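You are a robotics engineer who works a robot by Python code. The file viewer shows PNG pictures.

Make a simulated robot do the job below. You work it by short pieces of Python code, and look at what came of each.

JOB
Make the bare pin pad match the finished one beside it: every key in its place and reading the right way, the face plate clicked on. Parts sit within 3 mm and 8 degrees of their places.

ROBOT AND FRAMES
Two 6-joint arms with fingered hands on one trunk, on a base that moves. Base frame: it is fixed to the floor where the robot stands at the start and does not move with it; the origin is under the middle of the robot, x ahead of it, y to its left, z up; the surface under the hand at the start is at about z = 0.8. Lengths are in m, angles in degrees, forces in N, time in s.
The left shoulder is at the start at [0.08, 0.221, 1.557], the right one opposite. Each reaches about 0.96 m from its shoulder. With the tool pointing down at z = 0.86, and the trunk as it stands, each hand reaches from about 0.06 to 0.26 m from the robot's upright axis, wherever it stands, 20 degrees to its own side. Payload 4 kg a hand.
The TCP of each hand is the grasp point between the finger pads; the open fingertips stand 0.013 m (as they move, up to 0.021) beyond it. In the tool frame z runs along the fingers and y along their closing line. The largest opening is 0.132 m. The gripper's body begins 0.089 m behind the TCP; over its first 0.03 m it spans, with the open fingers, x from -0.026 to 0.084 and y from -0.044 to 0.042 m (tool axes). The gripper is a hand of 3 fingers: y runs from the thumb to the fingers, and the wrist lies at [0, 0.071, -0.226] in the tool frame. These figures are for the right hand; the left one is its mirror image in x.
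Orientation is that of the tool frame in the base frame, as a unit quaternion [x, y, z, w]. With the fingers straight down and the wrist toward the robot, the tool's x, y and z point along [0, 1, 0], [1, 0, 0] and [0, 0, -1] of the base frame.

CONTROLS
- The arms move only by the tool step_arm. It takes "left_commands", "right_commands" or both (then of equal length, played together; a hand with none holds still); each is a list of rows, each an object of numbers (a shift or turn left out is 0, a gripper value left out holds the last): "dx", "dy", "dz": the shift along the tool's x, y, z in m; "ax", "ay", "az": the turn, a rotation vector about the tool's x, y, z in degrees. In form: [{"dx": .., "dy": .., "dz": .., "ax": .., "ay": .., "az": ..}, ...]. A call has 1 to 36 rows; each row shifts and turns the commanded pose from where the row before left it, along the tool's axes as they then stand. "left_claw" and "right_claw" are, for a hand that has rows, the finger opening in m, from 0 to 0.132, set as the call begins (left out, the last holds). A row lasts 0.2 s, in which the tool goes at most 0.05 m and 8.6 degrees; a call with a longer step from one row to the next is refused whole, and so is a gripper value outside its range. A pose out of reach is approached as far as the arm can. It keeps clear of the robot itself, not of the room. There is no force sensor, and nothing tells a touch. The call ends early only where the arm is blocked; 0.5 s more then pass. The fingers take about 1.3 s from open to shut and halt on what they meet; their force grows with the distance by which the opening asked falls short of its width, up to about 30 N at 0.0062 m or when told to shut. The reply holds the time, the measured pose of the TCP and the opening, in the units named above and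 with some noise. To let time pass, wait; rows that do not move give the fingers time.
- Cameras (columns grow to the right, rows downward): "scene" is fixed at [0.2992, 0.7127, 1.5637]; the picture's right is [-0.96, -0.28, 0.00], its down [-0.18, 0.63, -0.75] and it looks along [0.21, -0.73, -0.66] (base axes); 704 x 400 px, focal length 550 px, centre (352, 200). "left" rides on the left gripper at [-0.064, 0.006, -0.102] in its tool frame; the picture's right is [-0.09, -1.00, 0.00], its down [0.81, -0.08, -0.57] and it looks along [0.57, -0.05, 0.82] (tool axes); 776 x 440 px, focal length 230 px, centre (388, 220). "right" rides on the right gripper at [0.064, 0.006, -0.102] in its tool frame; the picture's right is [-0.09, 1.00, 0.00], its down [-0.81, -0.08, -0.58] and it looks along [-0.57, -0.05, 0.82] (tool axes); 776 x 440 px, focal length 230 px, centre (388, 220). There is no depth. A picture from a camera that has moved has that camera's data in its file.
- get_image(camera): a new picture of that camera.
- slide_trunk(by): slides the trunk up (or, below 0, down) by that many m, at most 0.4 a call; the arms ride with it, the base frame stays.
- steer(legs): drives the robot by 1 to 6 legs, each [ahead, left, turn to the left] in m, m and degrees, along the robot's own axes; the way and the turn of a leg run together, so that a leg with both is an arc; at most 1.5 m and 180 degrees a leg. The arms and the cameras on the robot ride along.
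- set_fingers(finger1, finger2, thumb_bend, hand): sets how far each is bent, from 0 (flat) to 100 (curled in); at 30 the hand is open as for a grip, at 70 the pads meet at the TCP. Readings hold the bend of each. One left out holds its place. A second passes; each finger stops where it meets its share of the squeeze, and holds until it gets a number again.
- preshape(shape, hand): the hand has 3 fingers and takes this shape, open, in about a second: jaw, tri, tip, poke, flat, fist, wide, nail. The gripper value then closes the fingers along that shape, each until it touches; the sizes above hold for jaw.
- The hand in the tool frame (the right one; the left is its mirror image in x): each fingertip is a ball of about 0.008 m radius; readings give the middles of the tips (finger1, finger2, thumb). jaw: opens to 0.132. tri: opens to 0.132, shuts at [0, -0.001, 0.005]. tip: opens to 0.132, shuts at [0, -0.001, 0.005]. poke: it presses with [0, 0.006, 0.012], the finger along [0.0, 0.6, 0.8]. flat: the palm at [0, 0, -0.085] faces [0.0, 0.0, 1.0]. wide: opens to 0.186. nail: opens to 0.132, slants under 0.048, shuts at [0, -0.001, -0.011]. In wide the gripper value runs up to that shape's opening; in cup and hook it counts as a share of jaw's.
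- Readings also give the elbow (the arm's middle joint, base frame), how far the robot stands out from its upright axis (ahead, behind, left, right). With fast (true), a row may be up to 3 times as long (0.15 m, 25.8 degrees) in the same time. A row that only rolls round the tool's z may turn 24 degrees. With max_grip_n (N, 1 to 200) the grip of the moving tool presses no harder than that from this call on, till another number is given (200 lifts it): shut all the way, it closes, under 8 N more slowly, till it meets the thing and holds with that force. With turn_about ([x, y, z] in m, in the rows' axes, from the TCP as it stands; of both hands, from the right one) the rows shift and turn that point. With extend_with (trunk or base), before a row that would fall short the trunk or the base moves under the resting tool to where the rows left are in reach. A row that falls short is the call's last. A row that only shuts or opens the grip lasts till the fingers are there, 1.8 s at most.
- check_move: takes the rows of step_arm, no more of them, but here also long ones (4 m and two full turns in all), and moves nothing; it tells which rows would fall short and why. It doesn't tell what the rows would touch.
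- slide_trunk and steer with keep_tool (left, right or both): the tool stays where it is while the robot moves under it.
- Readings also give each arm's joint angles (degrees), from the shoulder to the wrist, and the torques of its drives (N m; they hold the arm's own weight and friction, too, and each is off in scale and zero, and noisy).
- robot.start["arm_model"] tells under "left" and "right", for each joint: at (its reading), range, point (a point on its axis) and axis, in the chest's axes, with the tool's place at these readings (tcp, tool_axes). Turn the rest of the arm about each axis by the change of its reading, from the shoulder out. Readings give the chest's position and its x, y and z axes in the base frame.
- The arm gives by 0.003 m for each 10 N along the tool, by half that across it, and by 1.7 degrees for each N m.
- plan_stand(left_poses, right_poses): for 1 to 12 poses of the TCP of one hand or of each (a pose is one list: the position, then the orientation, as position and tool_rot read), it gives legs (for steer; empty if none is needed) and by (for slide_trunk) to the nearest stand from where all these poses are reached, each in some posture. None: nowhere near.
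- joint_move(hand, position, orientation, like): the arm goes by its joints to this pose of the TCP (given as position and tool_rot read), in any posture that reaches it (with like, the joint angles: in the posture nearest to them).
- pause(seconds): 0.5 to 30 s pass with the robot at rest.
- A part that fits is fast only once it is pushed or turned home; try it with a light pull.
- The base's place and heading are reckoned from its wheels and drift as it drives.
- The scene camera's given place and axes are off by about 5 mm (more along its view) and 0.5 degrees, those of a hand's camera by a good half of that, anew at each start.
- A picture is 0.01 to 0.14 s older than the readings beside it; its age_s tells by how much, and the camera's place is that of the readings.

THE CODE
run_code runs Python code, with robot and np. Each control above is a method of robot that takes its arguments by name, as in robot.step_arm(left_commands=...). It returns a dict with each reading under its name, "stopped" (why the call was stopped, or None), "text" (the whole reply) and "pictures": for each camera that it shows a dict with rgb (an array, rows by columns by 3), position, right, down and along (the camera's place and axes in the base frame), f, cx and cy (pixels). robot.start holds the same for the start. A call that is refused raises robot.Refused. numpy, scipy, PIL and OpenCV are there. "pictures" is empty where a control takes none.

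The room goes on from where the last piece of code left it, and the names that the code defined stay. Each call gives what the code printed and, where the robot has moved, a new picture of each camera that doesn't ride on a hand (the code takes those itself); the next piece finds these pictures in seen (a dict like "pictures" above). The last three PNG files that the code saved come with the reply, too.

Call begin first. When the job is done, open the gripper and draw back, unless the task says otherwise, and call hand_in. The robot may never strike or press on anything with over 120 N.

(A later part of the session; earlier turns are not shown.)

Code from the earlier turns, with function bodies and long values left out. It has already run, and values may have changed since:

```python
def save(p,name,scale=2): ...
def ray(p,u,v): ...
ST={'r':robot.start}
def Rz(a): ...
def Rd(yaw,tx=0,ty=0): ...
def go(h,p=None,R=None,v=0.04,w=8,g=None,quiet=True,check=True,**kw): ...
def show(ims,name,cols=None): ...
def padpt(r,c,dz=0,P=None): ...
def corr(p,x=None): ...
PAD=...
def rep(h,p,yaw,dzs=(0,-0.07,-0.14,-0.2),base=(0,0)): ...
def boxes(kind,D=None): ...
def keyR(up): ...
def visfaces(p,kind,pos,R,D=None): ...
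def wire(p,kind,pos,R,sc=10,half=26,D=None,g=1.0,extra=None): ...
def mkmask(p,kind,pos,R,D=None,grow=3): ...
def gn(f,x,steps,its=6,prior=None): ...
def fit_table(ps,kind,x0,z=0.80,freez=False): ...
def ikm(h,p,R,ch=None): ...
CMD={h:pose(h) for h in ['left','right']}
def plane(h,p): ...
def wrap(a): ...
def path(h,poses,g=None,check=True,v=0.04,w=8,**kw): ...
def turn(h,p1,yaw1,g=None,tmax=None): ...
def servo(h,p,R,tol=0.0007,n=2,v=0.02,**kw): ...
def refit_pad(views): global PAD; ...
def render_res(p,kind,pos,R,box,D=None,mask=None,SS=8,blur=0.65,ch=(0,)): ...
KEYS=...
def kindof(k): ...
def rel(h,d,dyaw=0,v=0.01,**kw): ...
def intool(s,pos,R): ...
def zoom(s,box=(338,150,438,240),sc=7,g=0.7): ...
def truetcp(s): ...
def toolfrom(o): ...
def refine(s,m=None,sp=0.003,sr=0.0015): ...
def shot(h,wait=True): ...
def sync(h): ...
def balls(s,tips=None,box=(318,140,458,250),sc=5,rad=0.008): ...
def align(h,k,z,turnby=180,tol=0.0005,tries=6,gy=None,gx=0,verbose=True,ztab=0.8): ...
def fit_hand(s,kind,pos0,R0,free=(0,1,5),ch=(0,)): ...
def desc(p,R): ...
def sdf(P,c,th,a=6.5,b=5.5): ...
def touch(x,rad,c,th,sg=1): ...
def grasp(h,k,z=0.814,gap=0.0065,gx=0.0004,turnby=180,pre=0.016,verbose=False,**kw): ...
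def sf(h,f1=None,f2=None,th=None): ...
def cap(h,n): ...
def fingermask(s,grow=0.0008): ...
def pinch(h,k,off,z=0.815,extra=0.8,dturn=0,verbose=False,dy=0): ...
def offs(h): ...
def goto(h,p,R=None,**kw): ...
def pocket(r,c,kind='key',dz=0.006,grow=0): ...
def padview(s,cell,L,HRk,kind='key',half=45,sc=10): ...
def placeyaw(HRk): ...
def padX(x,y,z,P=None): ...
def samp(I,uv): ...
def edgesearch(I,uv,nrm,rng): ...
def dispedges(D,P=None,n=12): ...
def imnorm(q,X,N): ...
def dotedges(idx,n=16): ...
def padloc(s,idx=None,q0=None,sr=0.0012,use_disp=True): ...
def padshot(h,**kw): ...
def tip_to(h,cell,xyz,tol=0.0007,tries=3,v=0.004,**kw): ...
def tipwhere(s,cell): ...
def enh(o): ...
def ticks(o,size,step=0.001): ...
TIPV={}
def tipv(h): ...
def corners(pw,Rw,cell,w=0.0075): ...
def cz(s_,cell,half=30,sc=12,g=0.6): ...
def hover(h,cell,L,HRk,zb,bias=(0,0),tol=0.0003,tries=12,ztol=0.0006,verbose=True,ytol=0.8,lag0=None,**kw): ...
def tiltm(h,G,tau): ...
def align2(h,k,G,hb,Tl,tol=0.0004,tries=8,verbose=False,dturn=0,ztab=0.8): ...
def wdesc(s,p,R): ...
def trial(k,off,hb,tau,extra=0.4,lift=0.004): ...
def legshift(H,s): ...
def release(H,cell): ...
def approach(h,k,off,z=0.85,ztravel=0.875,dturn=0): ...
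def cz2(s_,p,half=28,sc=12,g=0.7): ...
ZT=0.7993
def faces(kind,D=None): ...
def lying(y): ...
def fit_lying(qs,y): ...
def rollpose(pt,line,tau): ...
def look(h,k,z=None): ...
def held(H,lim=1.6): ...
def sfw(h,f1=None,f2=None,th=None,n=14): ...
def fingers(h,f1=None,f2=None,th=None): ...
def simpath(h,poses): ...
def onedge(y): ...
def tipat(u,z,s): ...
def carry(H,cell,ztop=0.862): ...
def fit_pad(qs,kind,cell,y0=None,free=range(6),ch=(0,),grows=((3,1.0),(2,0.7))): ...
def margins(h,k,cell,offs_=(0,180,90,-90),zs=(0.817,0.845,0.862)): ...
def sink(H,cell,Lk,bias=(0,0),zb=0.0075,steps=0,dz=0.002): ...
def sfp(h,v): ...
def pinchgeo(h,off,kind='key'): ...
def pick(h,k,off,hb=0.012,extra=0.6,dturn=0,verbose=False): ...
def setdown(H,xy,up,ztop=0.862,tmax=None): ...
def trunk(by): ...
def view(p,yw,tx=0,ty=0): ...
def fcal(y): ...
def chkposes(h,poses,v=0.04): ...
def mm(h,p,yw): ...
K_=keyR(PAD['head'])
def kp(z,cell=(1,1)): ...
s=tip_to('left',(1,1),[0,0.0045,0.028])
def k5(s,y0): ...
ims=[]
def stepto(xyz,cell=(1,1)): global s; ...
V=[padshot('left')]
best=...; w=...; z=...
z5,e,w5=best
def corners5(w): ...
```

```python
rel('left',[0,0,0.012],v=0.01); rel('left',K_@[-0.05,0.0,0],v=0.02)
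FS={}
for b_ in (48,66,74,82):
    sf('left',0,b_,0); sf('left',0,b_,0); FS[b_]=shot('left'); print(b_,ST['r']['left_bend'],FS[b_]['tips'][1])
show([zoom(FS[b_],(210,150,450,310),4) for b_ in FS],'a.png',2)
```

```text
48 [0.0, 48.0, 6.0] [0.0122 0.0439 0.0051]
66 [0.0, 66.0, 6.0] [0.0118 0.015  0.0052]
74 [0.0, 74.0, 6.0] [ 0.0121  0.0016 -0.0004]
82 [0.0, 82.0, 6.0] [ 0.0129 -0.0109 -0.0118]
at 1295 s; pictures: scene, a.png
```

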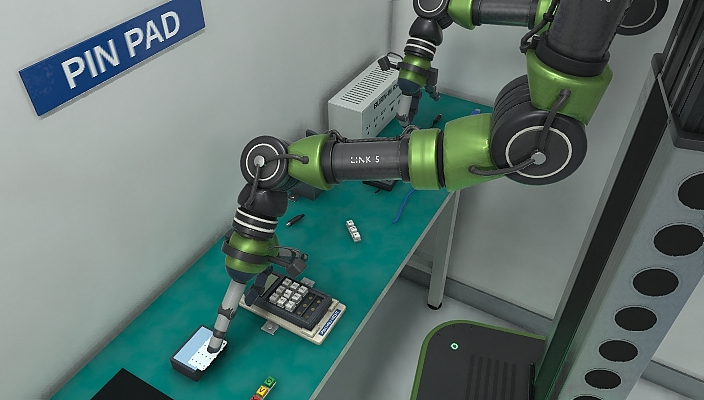

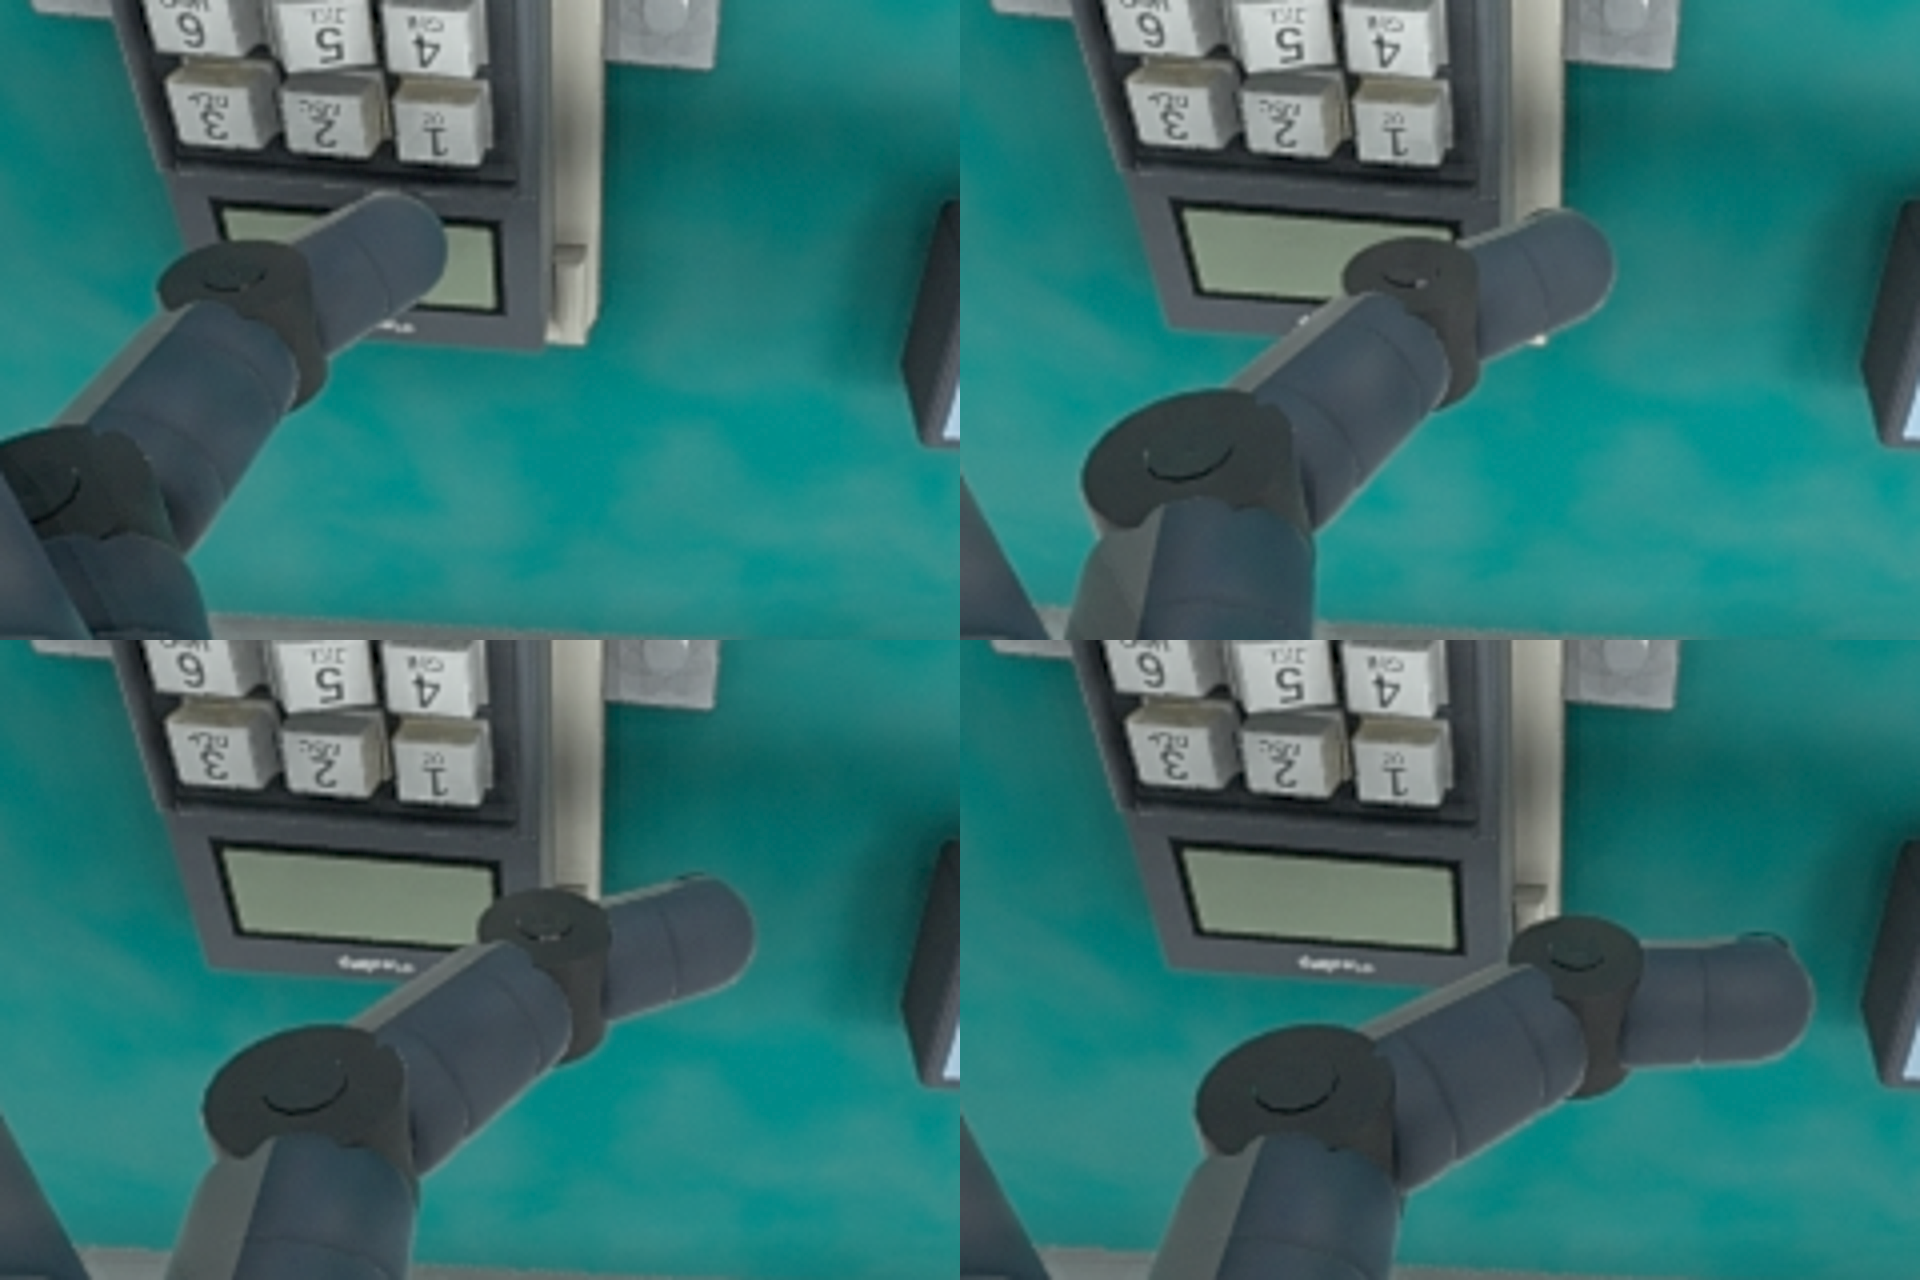

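```python
def intool_pix(s,u,v,x):
    q=corr(s); o,d=ray(q,u,v); o=s['R'].T@(o-s['tcp']); d=s['R'].T@d; return o+d*(x-o[0])/d[0]
for b_,(u,v),(u2,v2) in [(48,(233,277),(388,249)),(66,(447,274),(596,268)),(74,(545,288),(697,294)),(82,(618,317),(794,357))]:
    J=intool_pix(FS[b_],210+u/4,150+v/4,0.0035); T=intool_pix(FS[b_],210+u2/4,150+v2/4,0.012); d=T-J
    print(b_,(J*1000).round(1),(T*1000).round(1),FS[b_]['tips'][1],'len %.1f slant %.0f'%(np.hypot(d[1],d[2])*1000,np.degrees(np.arctan2(d[2],-d[1]))))
show([zoom(FS[82],(380,215,435,270),14,g=0.6),zoom(FS[74],(355,195,410,250),14,g=0.6)],'a.png')
```

```text
48 [  3.5  54.9 -14.2] [12.  44.2  6.1] [0.0122 0.0439 0.0051] len 22.9 slant 62
66 [  3.5  31.6 -10.5] [12.  15.5  5.3] [0.0118 0.015  0.0052] len 22.6 slant 44
74 [  3.5  19.8 -11.8] [12.   1.3  1. ] [ 0.0121  0.0016 -0.0004] len 22.5 slant 35
82 [  3.5  10.8 -16.3] [ 12.  -11.1 -10.9] [ 0.0129 -0.0109 -0.0118] len 22.6 slant 14
at 1295 s; pictures: a.png
```

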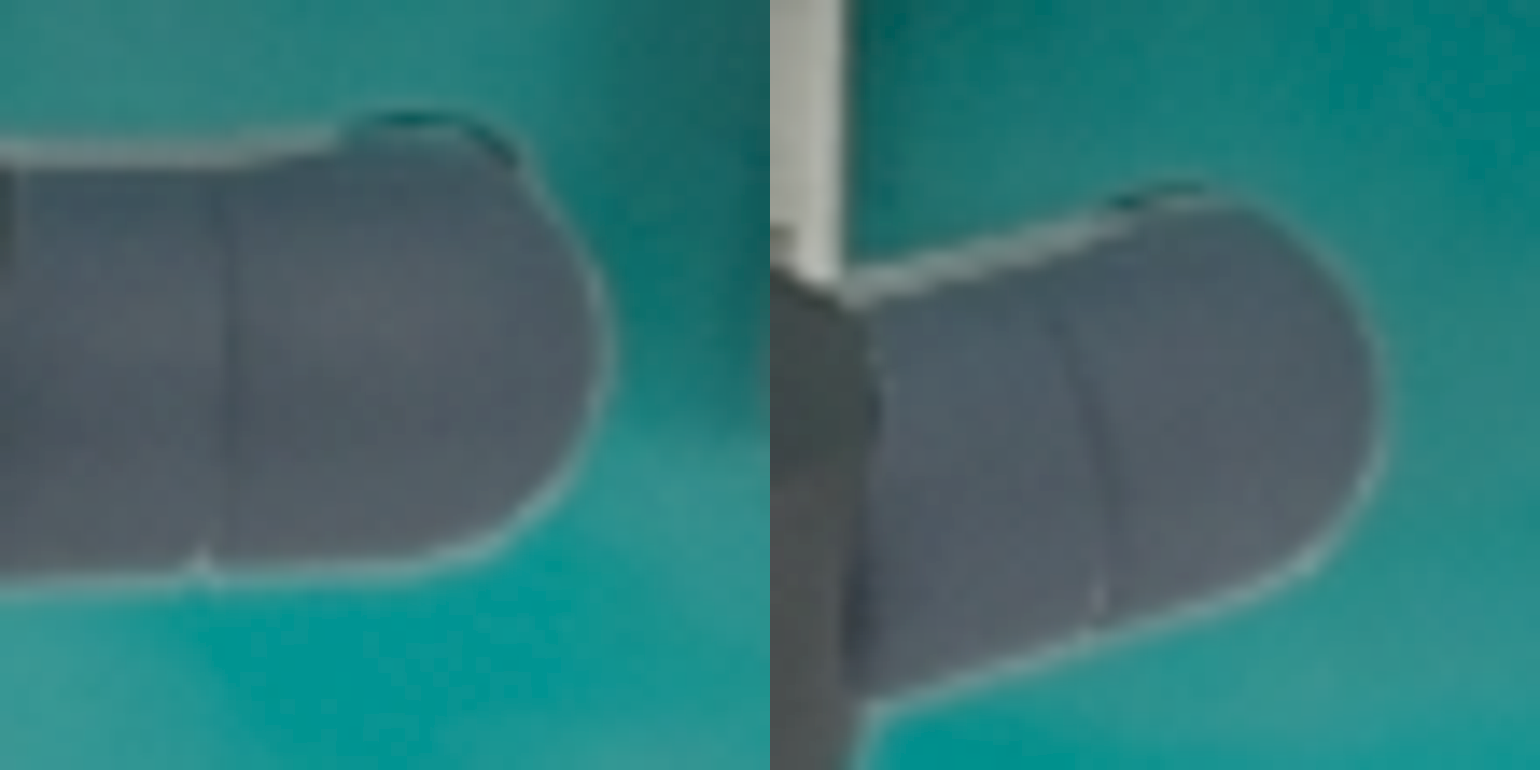

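```python
sf('left',0,80,0); sf('left',0,80,0)
T_=[np.array(shot('left')['tips'][1]) for i in range(4)]; TP=np.mean(T_,0); TP[0]=0.012; print(TP)
xs_=np.array([0.5098,-0.0342,35.5]); KEYS['*']=list(xs_); uu=Rz(35.5)@[1,0,0]; Rf=Rd(35.5-180)
def feel(d,hh): return np.r_[xs_[:2],ZT+hh]-uu*(0.0055+d)-Rf@TP
turn('left',feel(0.010,0.075),35.5-180); go('left',feel(0.012,0.035),Rf,v=0.015)
s,x,e,im=look('left','*'); print(x,e); xs_=x[:3].copy(); KEYS['*']=list(xs_)
def feelstate(s):
    q=corr(s); q['ch']=(0,); x,e=fit_table([q],kindof('*'),KEYS['*'],z=ZT); tip=s['tcp']+s['R']@TP
    return ((np.r_[x[:2],0]-tip)@uu-0.0055)*1000,(tip[2]-ZT)*1000,(np.r_[x[:2]-xs_[:2],0]@uu)*1000,x[2],e
print(feelstate(s)); save(s,'a.png'); show([im],'b.png')
```

```text
[ 0.012  -0.0089 -0.0094]
[ 0.5096 -0.0345 35.0147  0.7993] 8.30863788703024
(np.float64(9.8540962632995), np.float64(35.58811178926147), np.float64(-0.000976622628099283), np.float64(35.016051535840866), np.float64(8.307015754393849))
at 1303 s; pictures: scene, a.png, b.png
```

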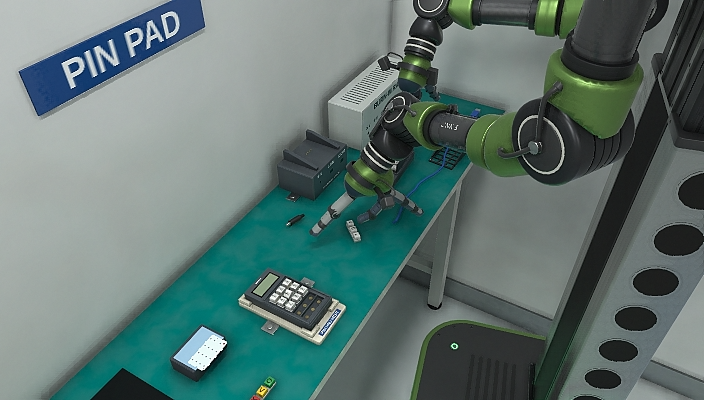

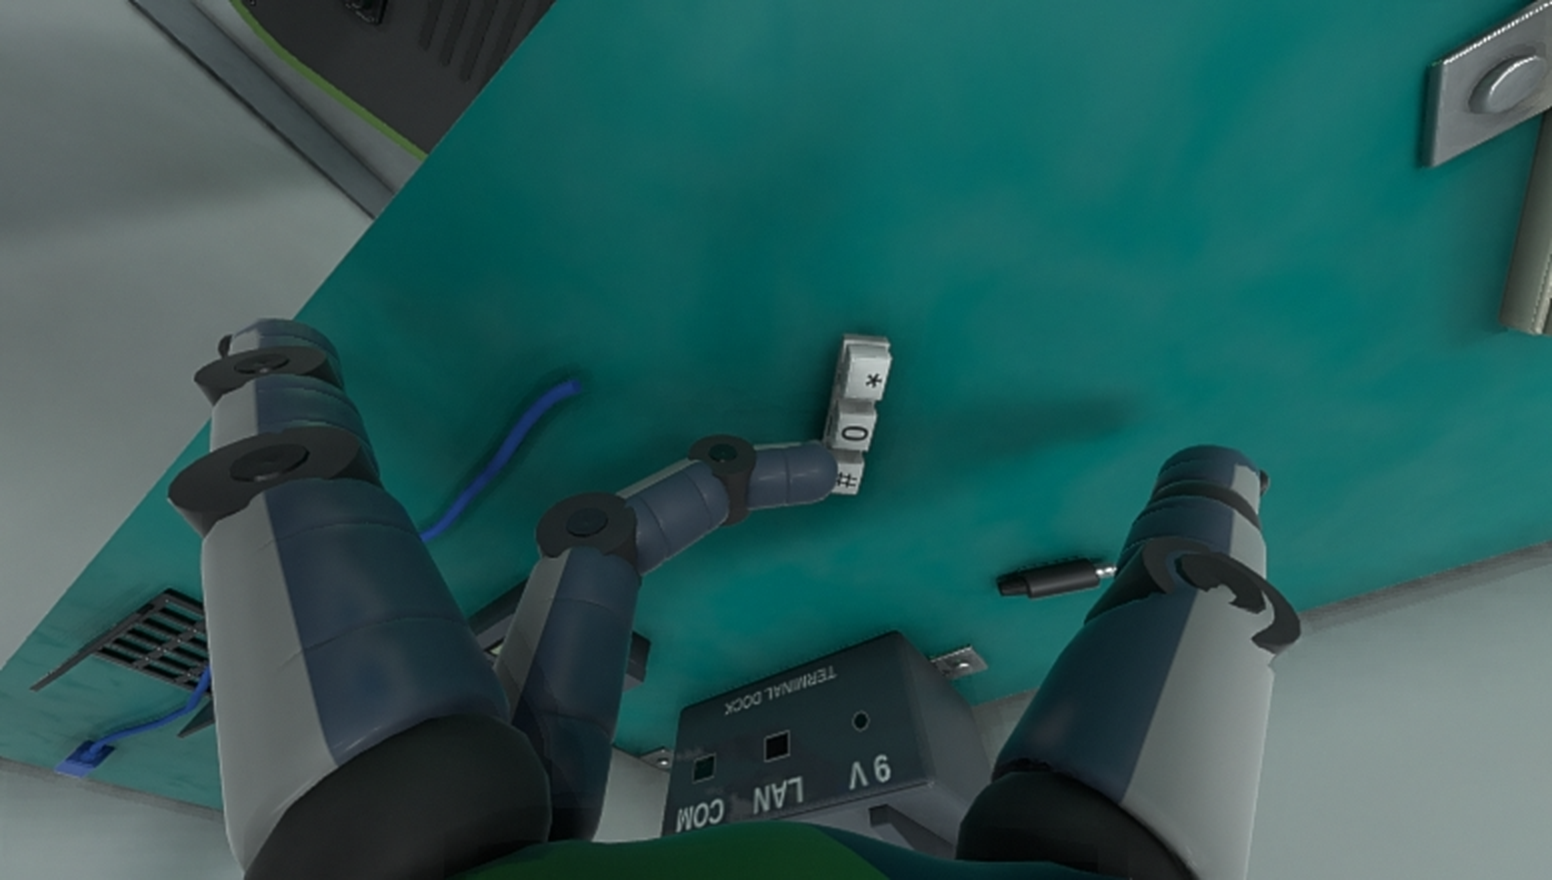

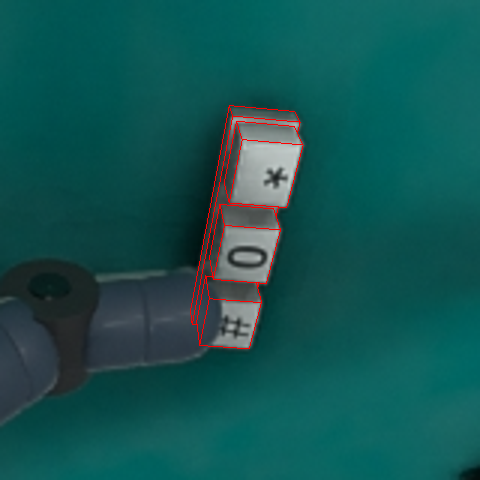

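```python
st=feelstate(s); rel('left',[0,0,(21.5-st[1])/1000],v=0.006); s=shot('left'); st=feelstate(s); print(np.round(st,2))
rel('left',[0,0,(21.3-st[1])/1000]+uu*(st[0]-8)/1000,v=0.004); ims=[]
for i in range(9):
    s=shot('left'); st=feelstate(s); print(np.round(st,2)); ims.append(zoom(s,(375,175,465,265),5))
    if st[2]>1.3: break
    rel('left',uu*0.001,v=0.002)
show(ims,'a.png',4)
```

```text
[10.22 21.14  0.24 35.28  9.21]
[ 7.93 21.33 -0.41 35.26  8.9 ]
[ 7.25 22.33 -0.26 35.18  8.63]
[ 5.82 22.4  -0.09 35.13  9.16]
[ 5.66 22.1   0.55 35.1   8.72]
[ 5.63 22.07  1.3  35.15  9.37]
at 1310 s; pictures: scene, a.png
```

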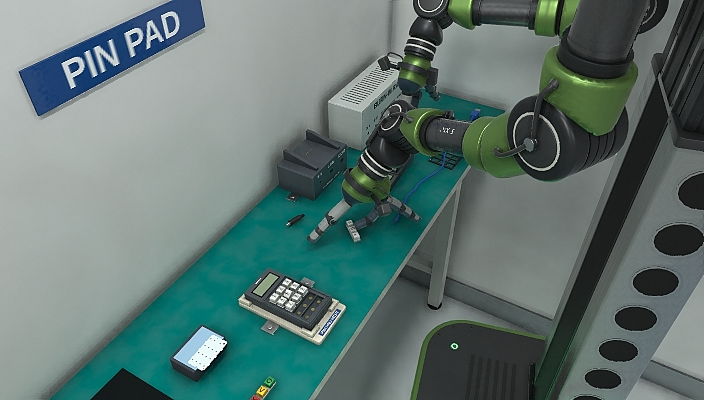

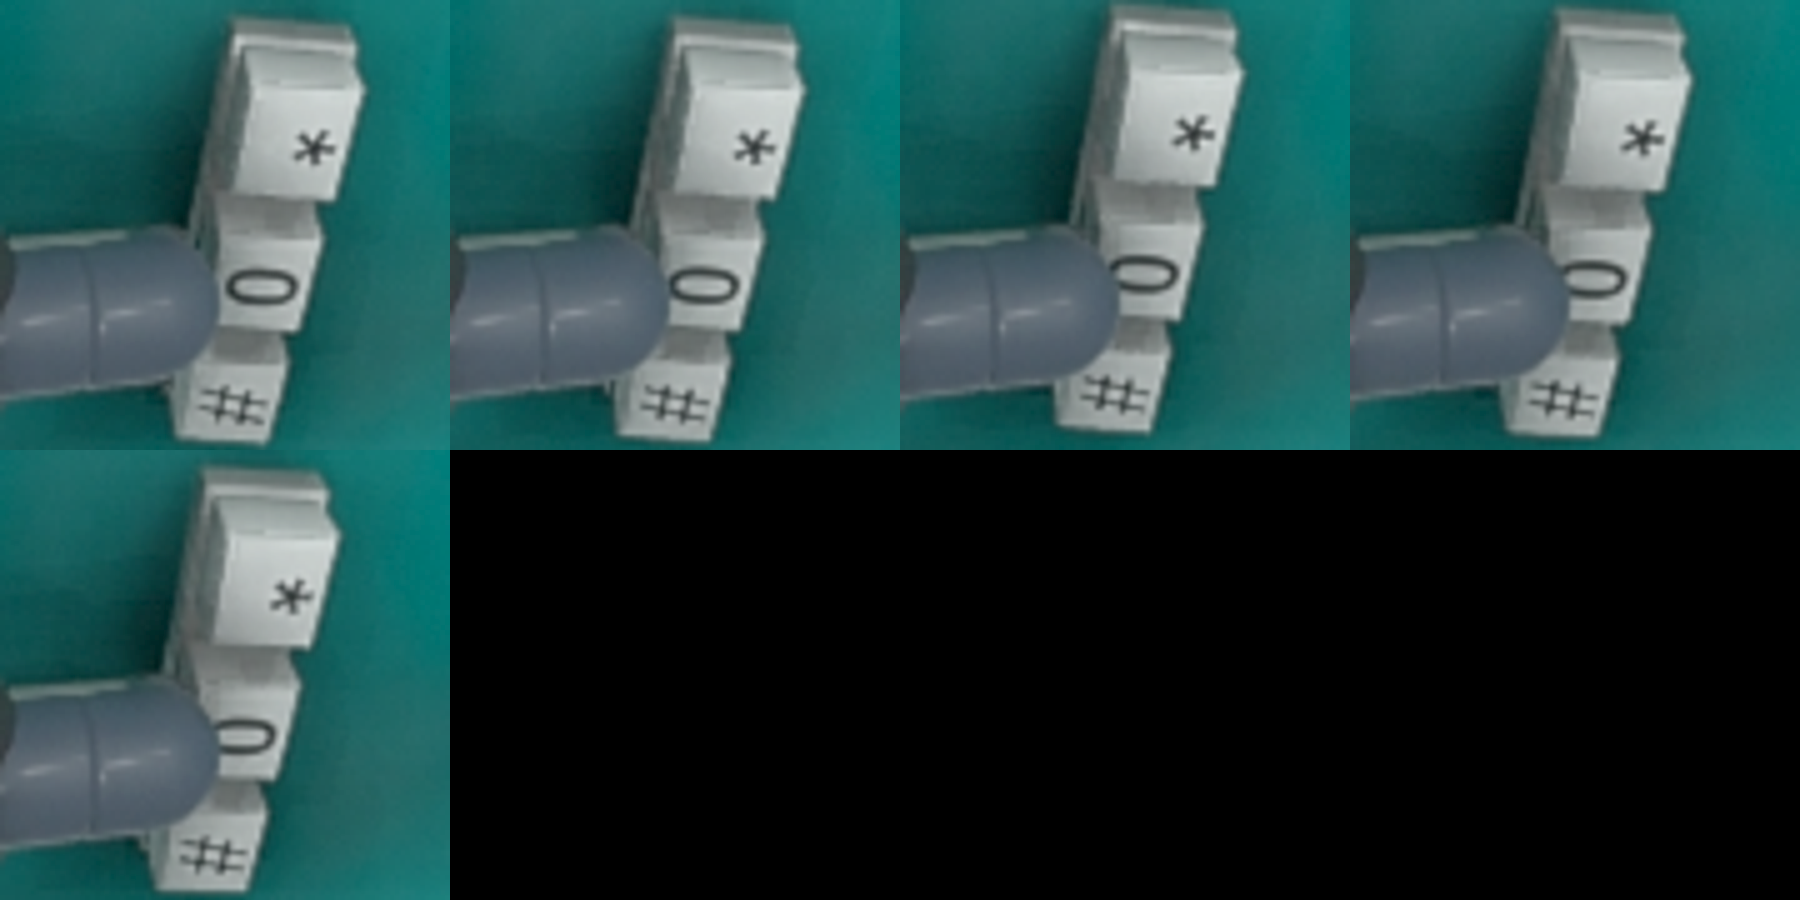

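```python
KEYS['*']=[xs_[0]+uu[0]*0.0013,xs_[1]+uu[1]*0.0013,35.2]
rel('left',-uu*0.005,v=0.004); rel('left',[0,0,0.055],v=0.015)
TIPV['left']=TP; Rf=Rd(PAD['head']-90)
turn('left',padX(0.014,0.016,0.045)-Rf@TP,PAD['head']-90)
s=tip_to('left',(1,1),[0.014,0.0,0.027]); print((tipwhere(s,(1,1))*1000).round(1),s['o']['n'],s['tips'][1])
save(s,'a.png'); show([wire(s['o'],'key',*w5,half=45,sc=8)],'b.png')
```

```text
[14.1 -0.  25.8] 168 [ 0.0119 -0.0089 -0.0094]
at 1319 s; pictures: scene, a.png, b.png
```

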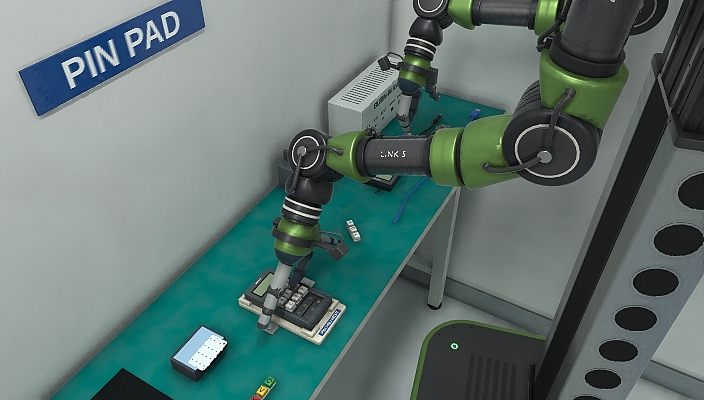

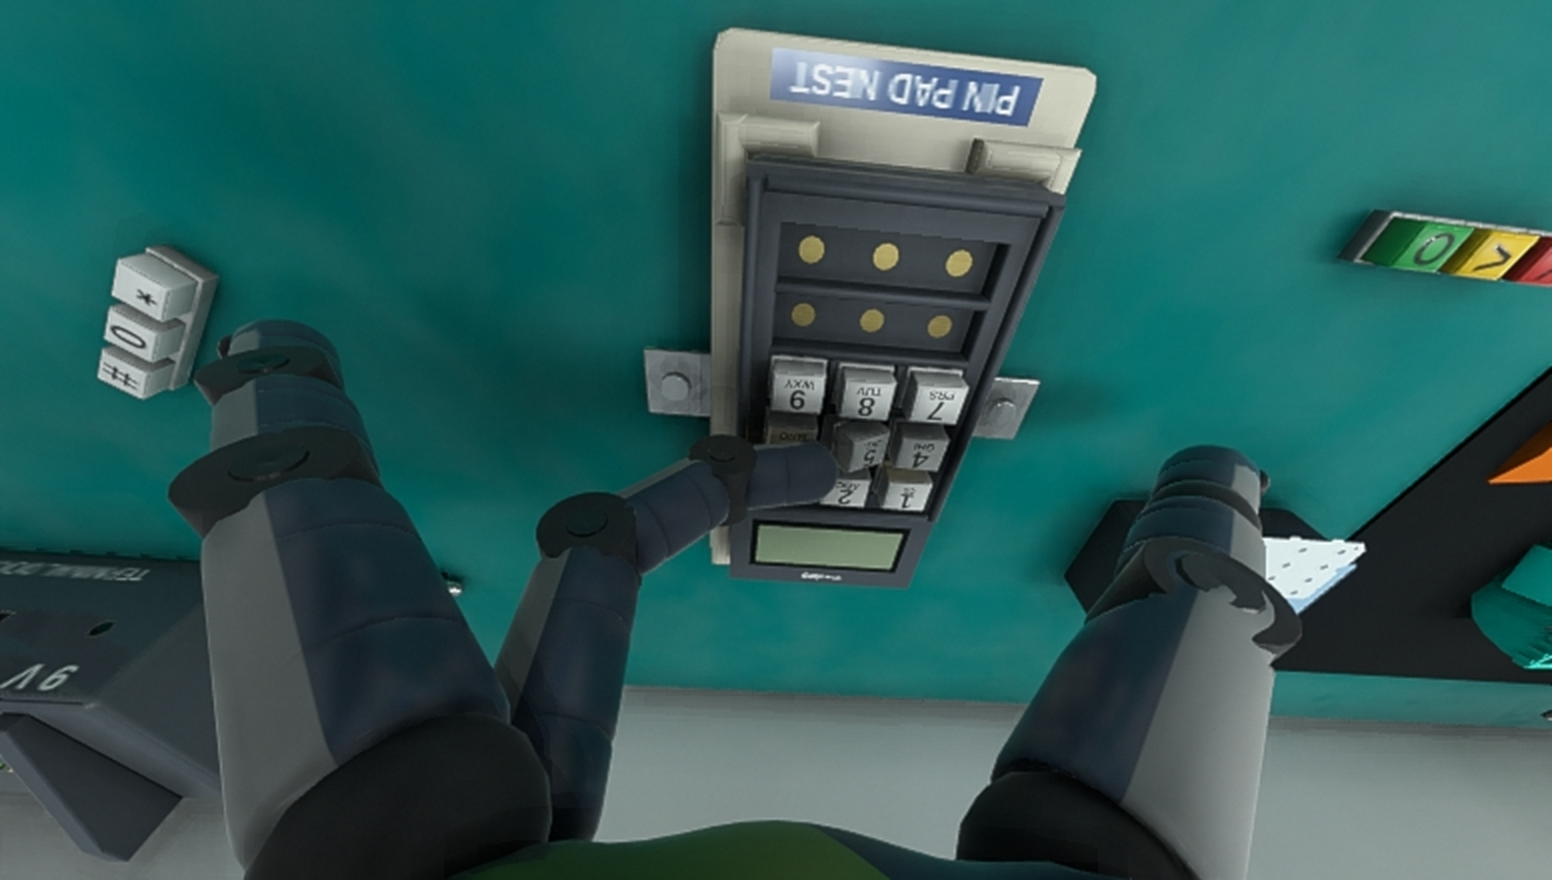

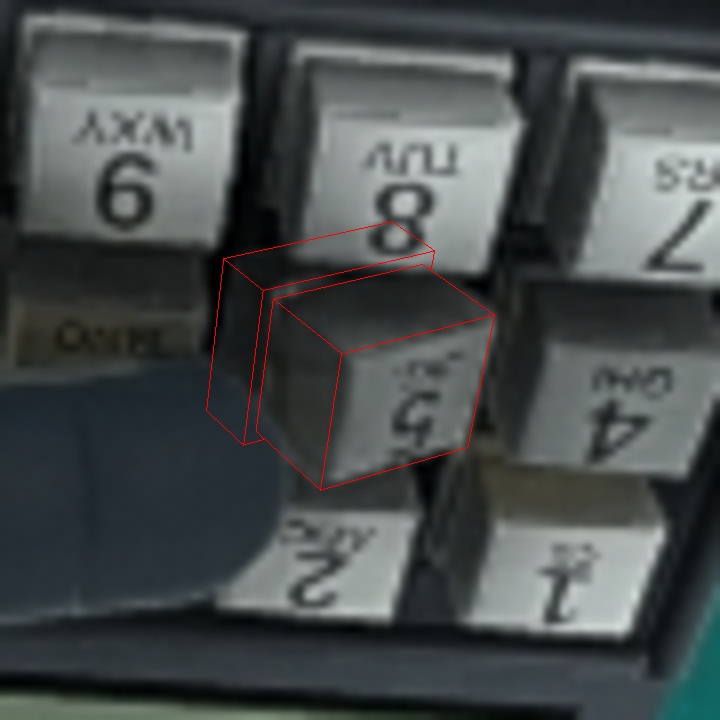

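```python
V.append(s); z5,e,w5=fit_pad([s_['o'] for s_ in V],'key',(1,1),y0=z5,grows=((1,0.9),(1,0.7))); print((z5[:3]*1000).round(2),z5[3:].round(1),e); corners5(w5); print()
ims=[]
def stepto(xyz,cell=(1,1),gain=0.9):
    global s
    d=K_@(np.array(xyz)/1000-tipwhere(s,cell)); rel('left',d*gain,v=0.002); s=padshot('left')
    z,e,w=fit_pad([s['o']],'key',(1,1),y0=z5,free=(0,4),grows=((1,0.9),(1,0.7)))
    print(xyz,(tipwhere(s,cell)*1000).round(1),'tip',s['tips'][1],'lag %.1f'%((s['t']-CMD['left'][0])[2]*1000),'key x %.2f tilt %.1f'%(z[0]*1000,z[4]),round(e,1)); ims.append(wire(s['o'],'key',*w5,half=32,sc=9,g=0.7))
for P in [(13.5,0,23.2),(12.5,0,22.0),(11.7,0,21.6),(11.0,0,21.5)]: stepto(P)
show(ims,'a.png',2)
```

```text
[-1.63  0.05  1.98] [  0.4 -31.9  -0.8] 12.587362237435292
topE [ 2.3 -0.1 18. ]; topW [-8.7  0.1 11.1]; botE [10.  -0.   7.4]; botW [-2.7  0.2 -0.4]; flW [-5.3  0.2  3.8]; botN [3.7 6.5 3.6]; botS [ 3.6 -6.3  3.4]; 
(13.5, 0, 23.2) [13.2  0.1 25. ] tip [ 0.0119 -0.0089 -0.0094] lag 1.3 key x -1.62 tilt -32.3 13.5
(12.5, 0, 22.0) [12.7  0.6 23.1] tip [ 0.0122 -0.0073 -0.0091] lag 2.1 key x -1.91 tilt -31.3 13.3
left at [0.5514 0.148  0.8353] err mm [ 2.8 -0.2  3.9] deg [-0.09 -0.68 -0.06] q [-10.1, -2.2, 0.0, 73.9, -42.2, -72.7, -80.7] gap 0.1927
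(11.7, 0, 21.6) [12.3  0.6 23.5] tip [ 0.0121 -0.0077 -0.0079] lag 3.7 key x -1.73 tilt -31.5 14.2
left at [0.5502 0.1494 0.835 ] err mm [ 1.8 -0.1  5.3] deg [ 0.03 -0.7  -0.18] q [-9.9, -2.2, 0.0, 73.8, -42.3, -72.4, -80.8] gap 0.1927
(11.0, 0, 21.5) [ 9.2  0.3 22.1] tip [ 0.0123 -0.0051 -0.0097] lag 4.2 key x -2.05 tilt -30.1 14.9
at 1324 s; pictures: scene, a.png
```

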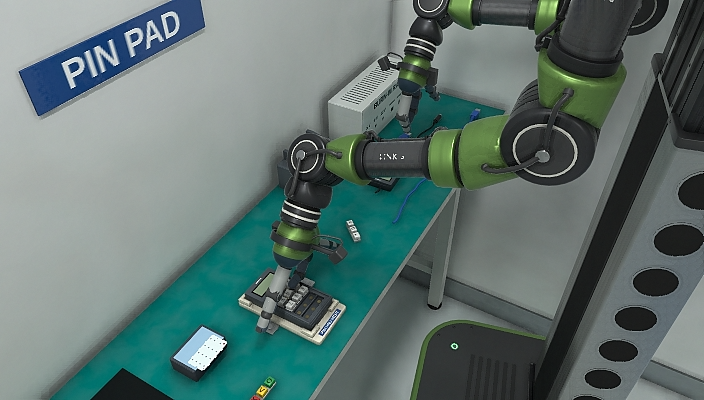

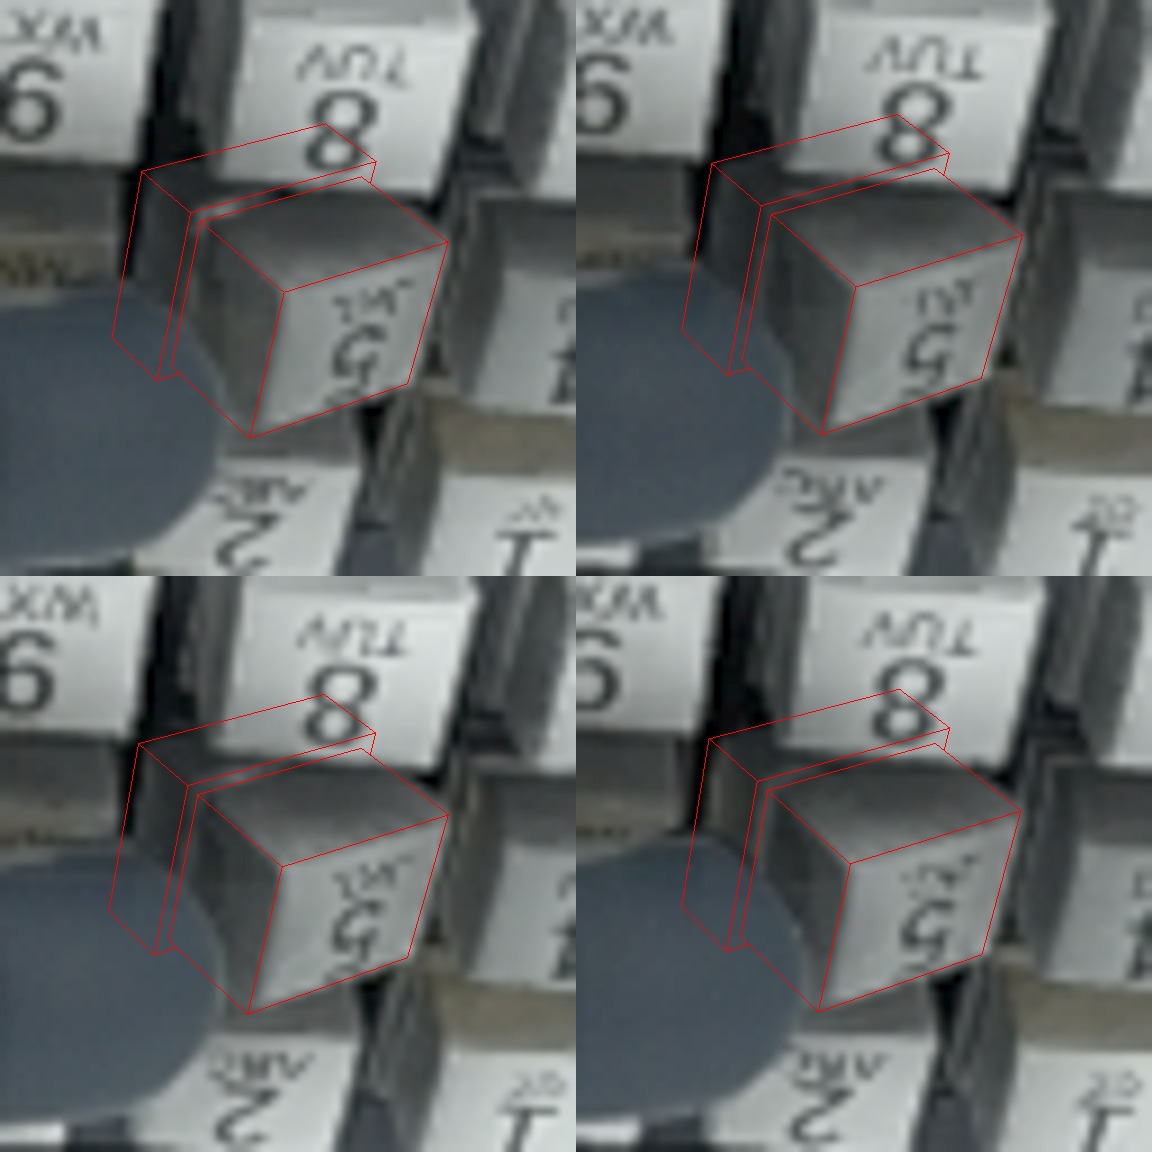

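```python
ims=[]
rel('left',K_@[0.003,0,0.002],v=0.002); rel('left',K_@[0.001,0,0.004],v=0.002); sf('left',0,80,0)
s=padshot('left'); T_=[np.array(shot('left')['tips'][1]) for i in range(2)]; print(T_,(tipwhere(s,(1,1))*1000).round(1),'lag %.1f'%((s['t']-CMD['left'][0])[2]*1000))
ims.append(wire(s['o'],'key',*w5,half=32,sc=9,g=0.7)); show(ims,'a.png',2)
```

```text
[array([ 0.0118, -0.0085, -0.008 ]), array([ 0.0118, -0.0085, -0.008 ])] [15.1 -1.  25.1] lag 1.3
at 1329 s; pictures: scene, a.png
```

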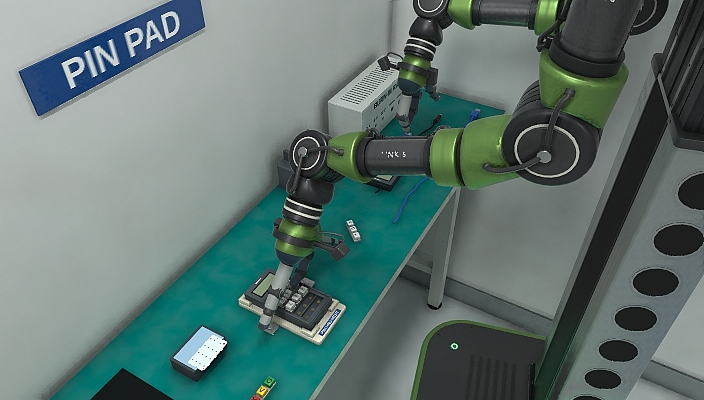

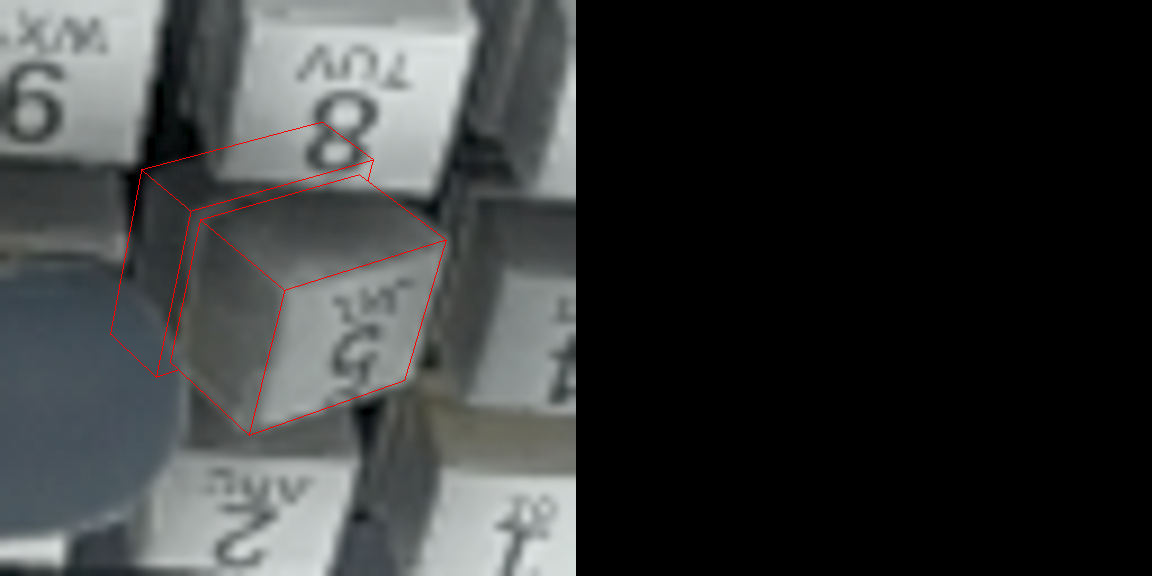

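```python
ims=[]
def stepto(xyz,cell=(1,1),gain=0.9,free=(0,4)):
    global s,zc
    d=K_@(np.array(xyz)/1000-tipwhere(s,cell)); lag=(s['t']-CMD['left'][0])[2]
    if lag>0.0022: d[2]=max(d[2],0.0003)
    rel('left',np.clip(d*gain,-0.0016,0.0016),v=0.002); s=padshot('left')
    zc,e,w=fit_pad([s['o']],'key',(1,1),y0=z5,free=free,grows=((1,0.9),(1,0.7)))
    print(xyz,(tipwhere(s,cell)*1000).round(1),'tip',s['tips'][1],'lag %.1f'%((s['t']-CMD['left'][0])[2]*1000),'key x %.2f tilt %.1f'%(zc[0]*1000,zc[4]),round(e,1)); ims.append(wire(s['o'],'key',*w5,half=32,sc=7,g=0.7))
for P in [(13.5,0,24.0),(12.3,0,23.5),(11.2,0,23.1),(10.4,0,22.9),(9.7,0,22.7)]:
    stepto(P)
    if abs(zc[4]-z5[4])>4 or zc[0]<-0.003: break
show(ims,'a.png',3)
```

```text
(13.5, 0, 24.0) [14.   0.  23.9] tip [ 0.0118 -0.0085 -0.008 ] lag 1.0 key x -1.78 tilt -30.8 14.5
(12.3, 0, 23.5) [12.  -0.  23.4] tip [ 0.0125 -0.0075 -0.0079] lag 0.9 key x -1.88 tilt -31.5 13.5
(11.2, 0, 23.1) [12.4  0.  23.9] tip [ 0.0125 -0.0075 -0.0079] lag 1.7 key x -1.78 tilt -30.8 13.0
(10.4, 0, 22.9) [10.4  0.  22.7] tip [ 0.0119 -0.0082 -0.0088] lag 1.3 key x -1.80 tilt -31.4 13.6
(9.7, 0, 22.7) [ 8.7  0.4 22.6] tip [ 0.0115 -0.0066 -0.0094] lag 1.2 key x -1.80 tilt -29.4 13.5
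at 1335 s; pictures: scene, a.png
```

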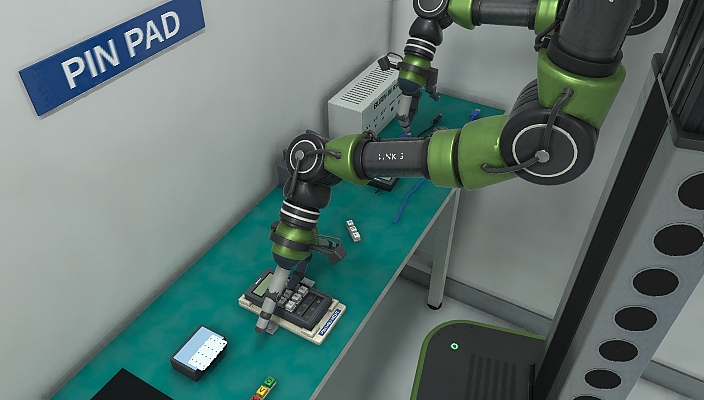

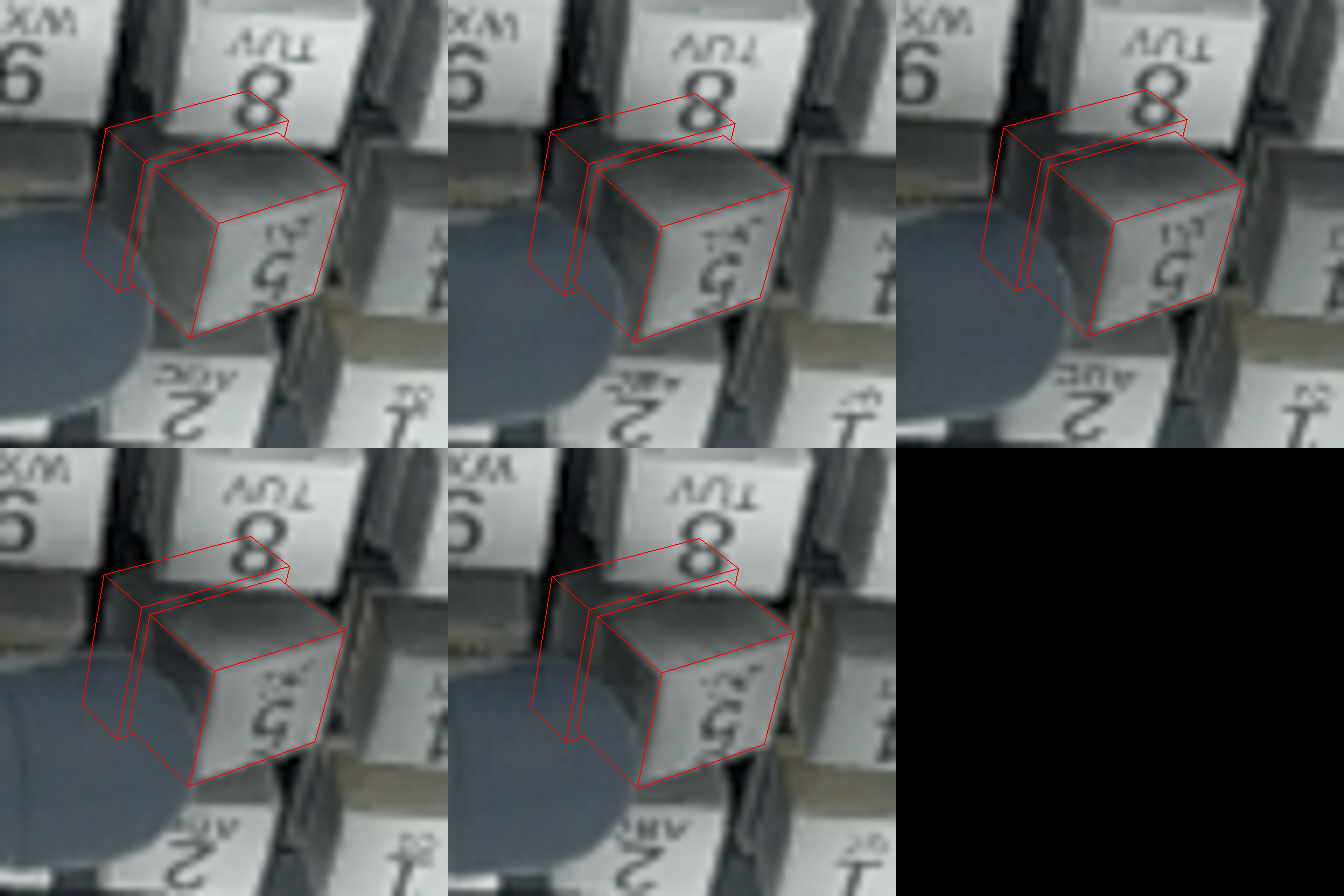

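```python
rel('left',K_@[0.0045,0,0.001],v=0.002); rel('left',K_@[0.002,0,0.006],v=0.003); rel('left',[0,0,0.025],v=0.01)
s=padshot('left'); z,e,w=fit_pad([s['o']],'key',(1,1),y0=z5,free=(0,4),grows=((1,0.9),(1,0.7))); print((z[:3]*1000).round(2),z[3:].round(1),e)
im0=wire(s['o'],'key',*w5,half=40,sc=7,g=0.7)
turn('left',[0.53,0.02,0.87],-144.8)
r=fingers('left',0,66,66); print(r['left_bend'])
FS={}
for b_ in (68,70,71,72):
    sfp('left',b_); FS[b_]=shot('left'); print(b_,ST['r']['left_bend'],FS[b_]['tips'][1:].tolist())
sfp('left',68)
show([im0]+[zoom(FS[b_],(338,160,448,260),5) for b_ in FS],'a.png',3)
```

```text
[-2.44  0.05  1.98] [ 0.4 -9.6 -0.8] 15.132018389894606
[0.0, 67.0, 66.0]
68 [0.0, 68.0, 68.0] [[0.0121, 0.0117, 0.0043], [-0.0001, -0.013, 0.0036]]
70 [0.0, 70.0, 70.0] [[0.0127, 0.0075, 0.0052], [-0.0001, -0.0085, 0.0043]]
71 [0.0, 71.0, 71.0] [[0.0124, 0.0066, 0.0036], [-0.0002, -0.0069, 0.0032]]
72 [0.0, 72.0, 73.0] [[0.012, 0.0048, 0.003], [-0.0002, -0.0069, 0.0032]]
at 1351 s; pictures: scene, a.png
```

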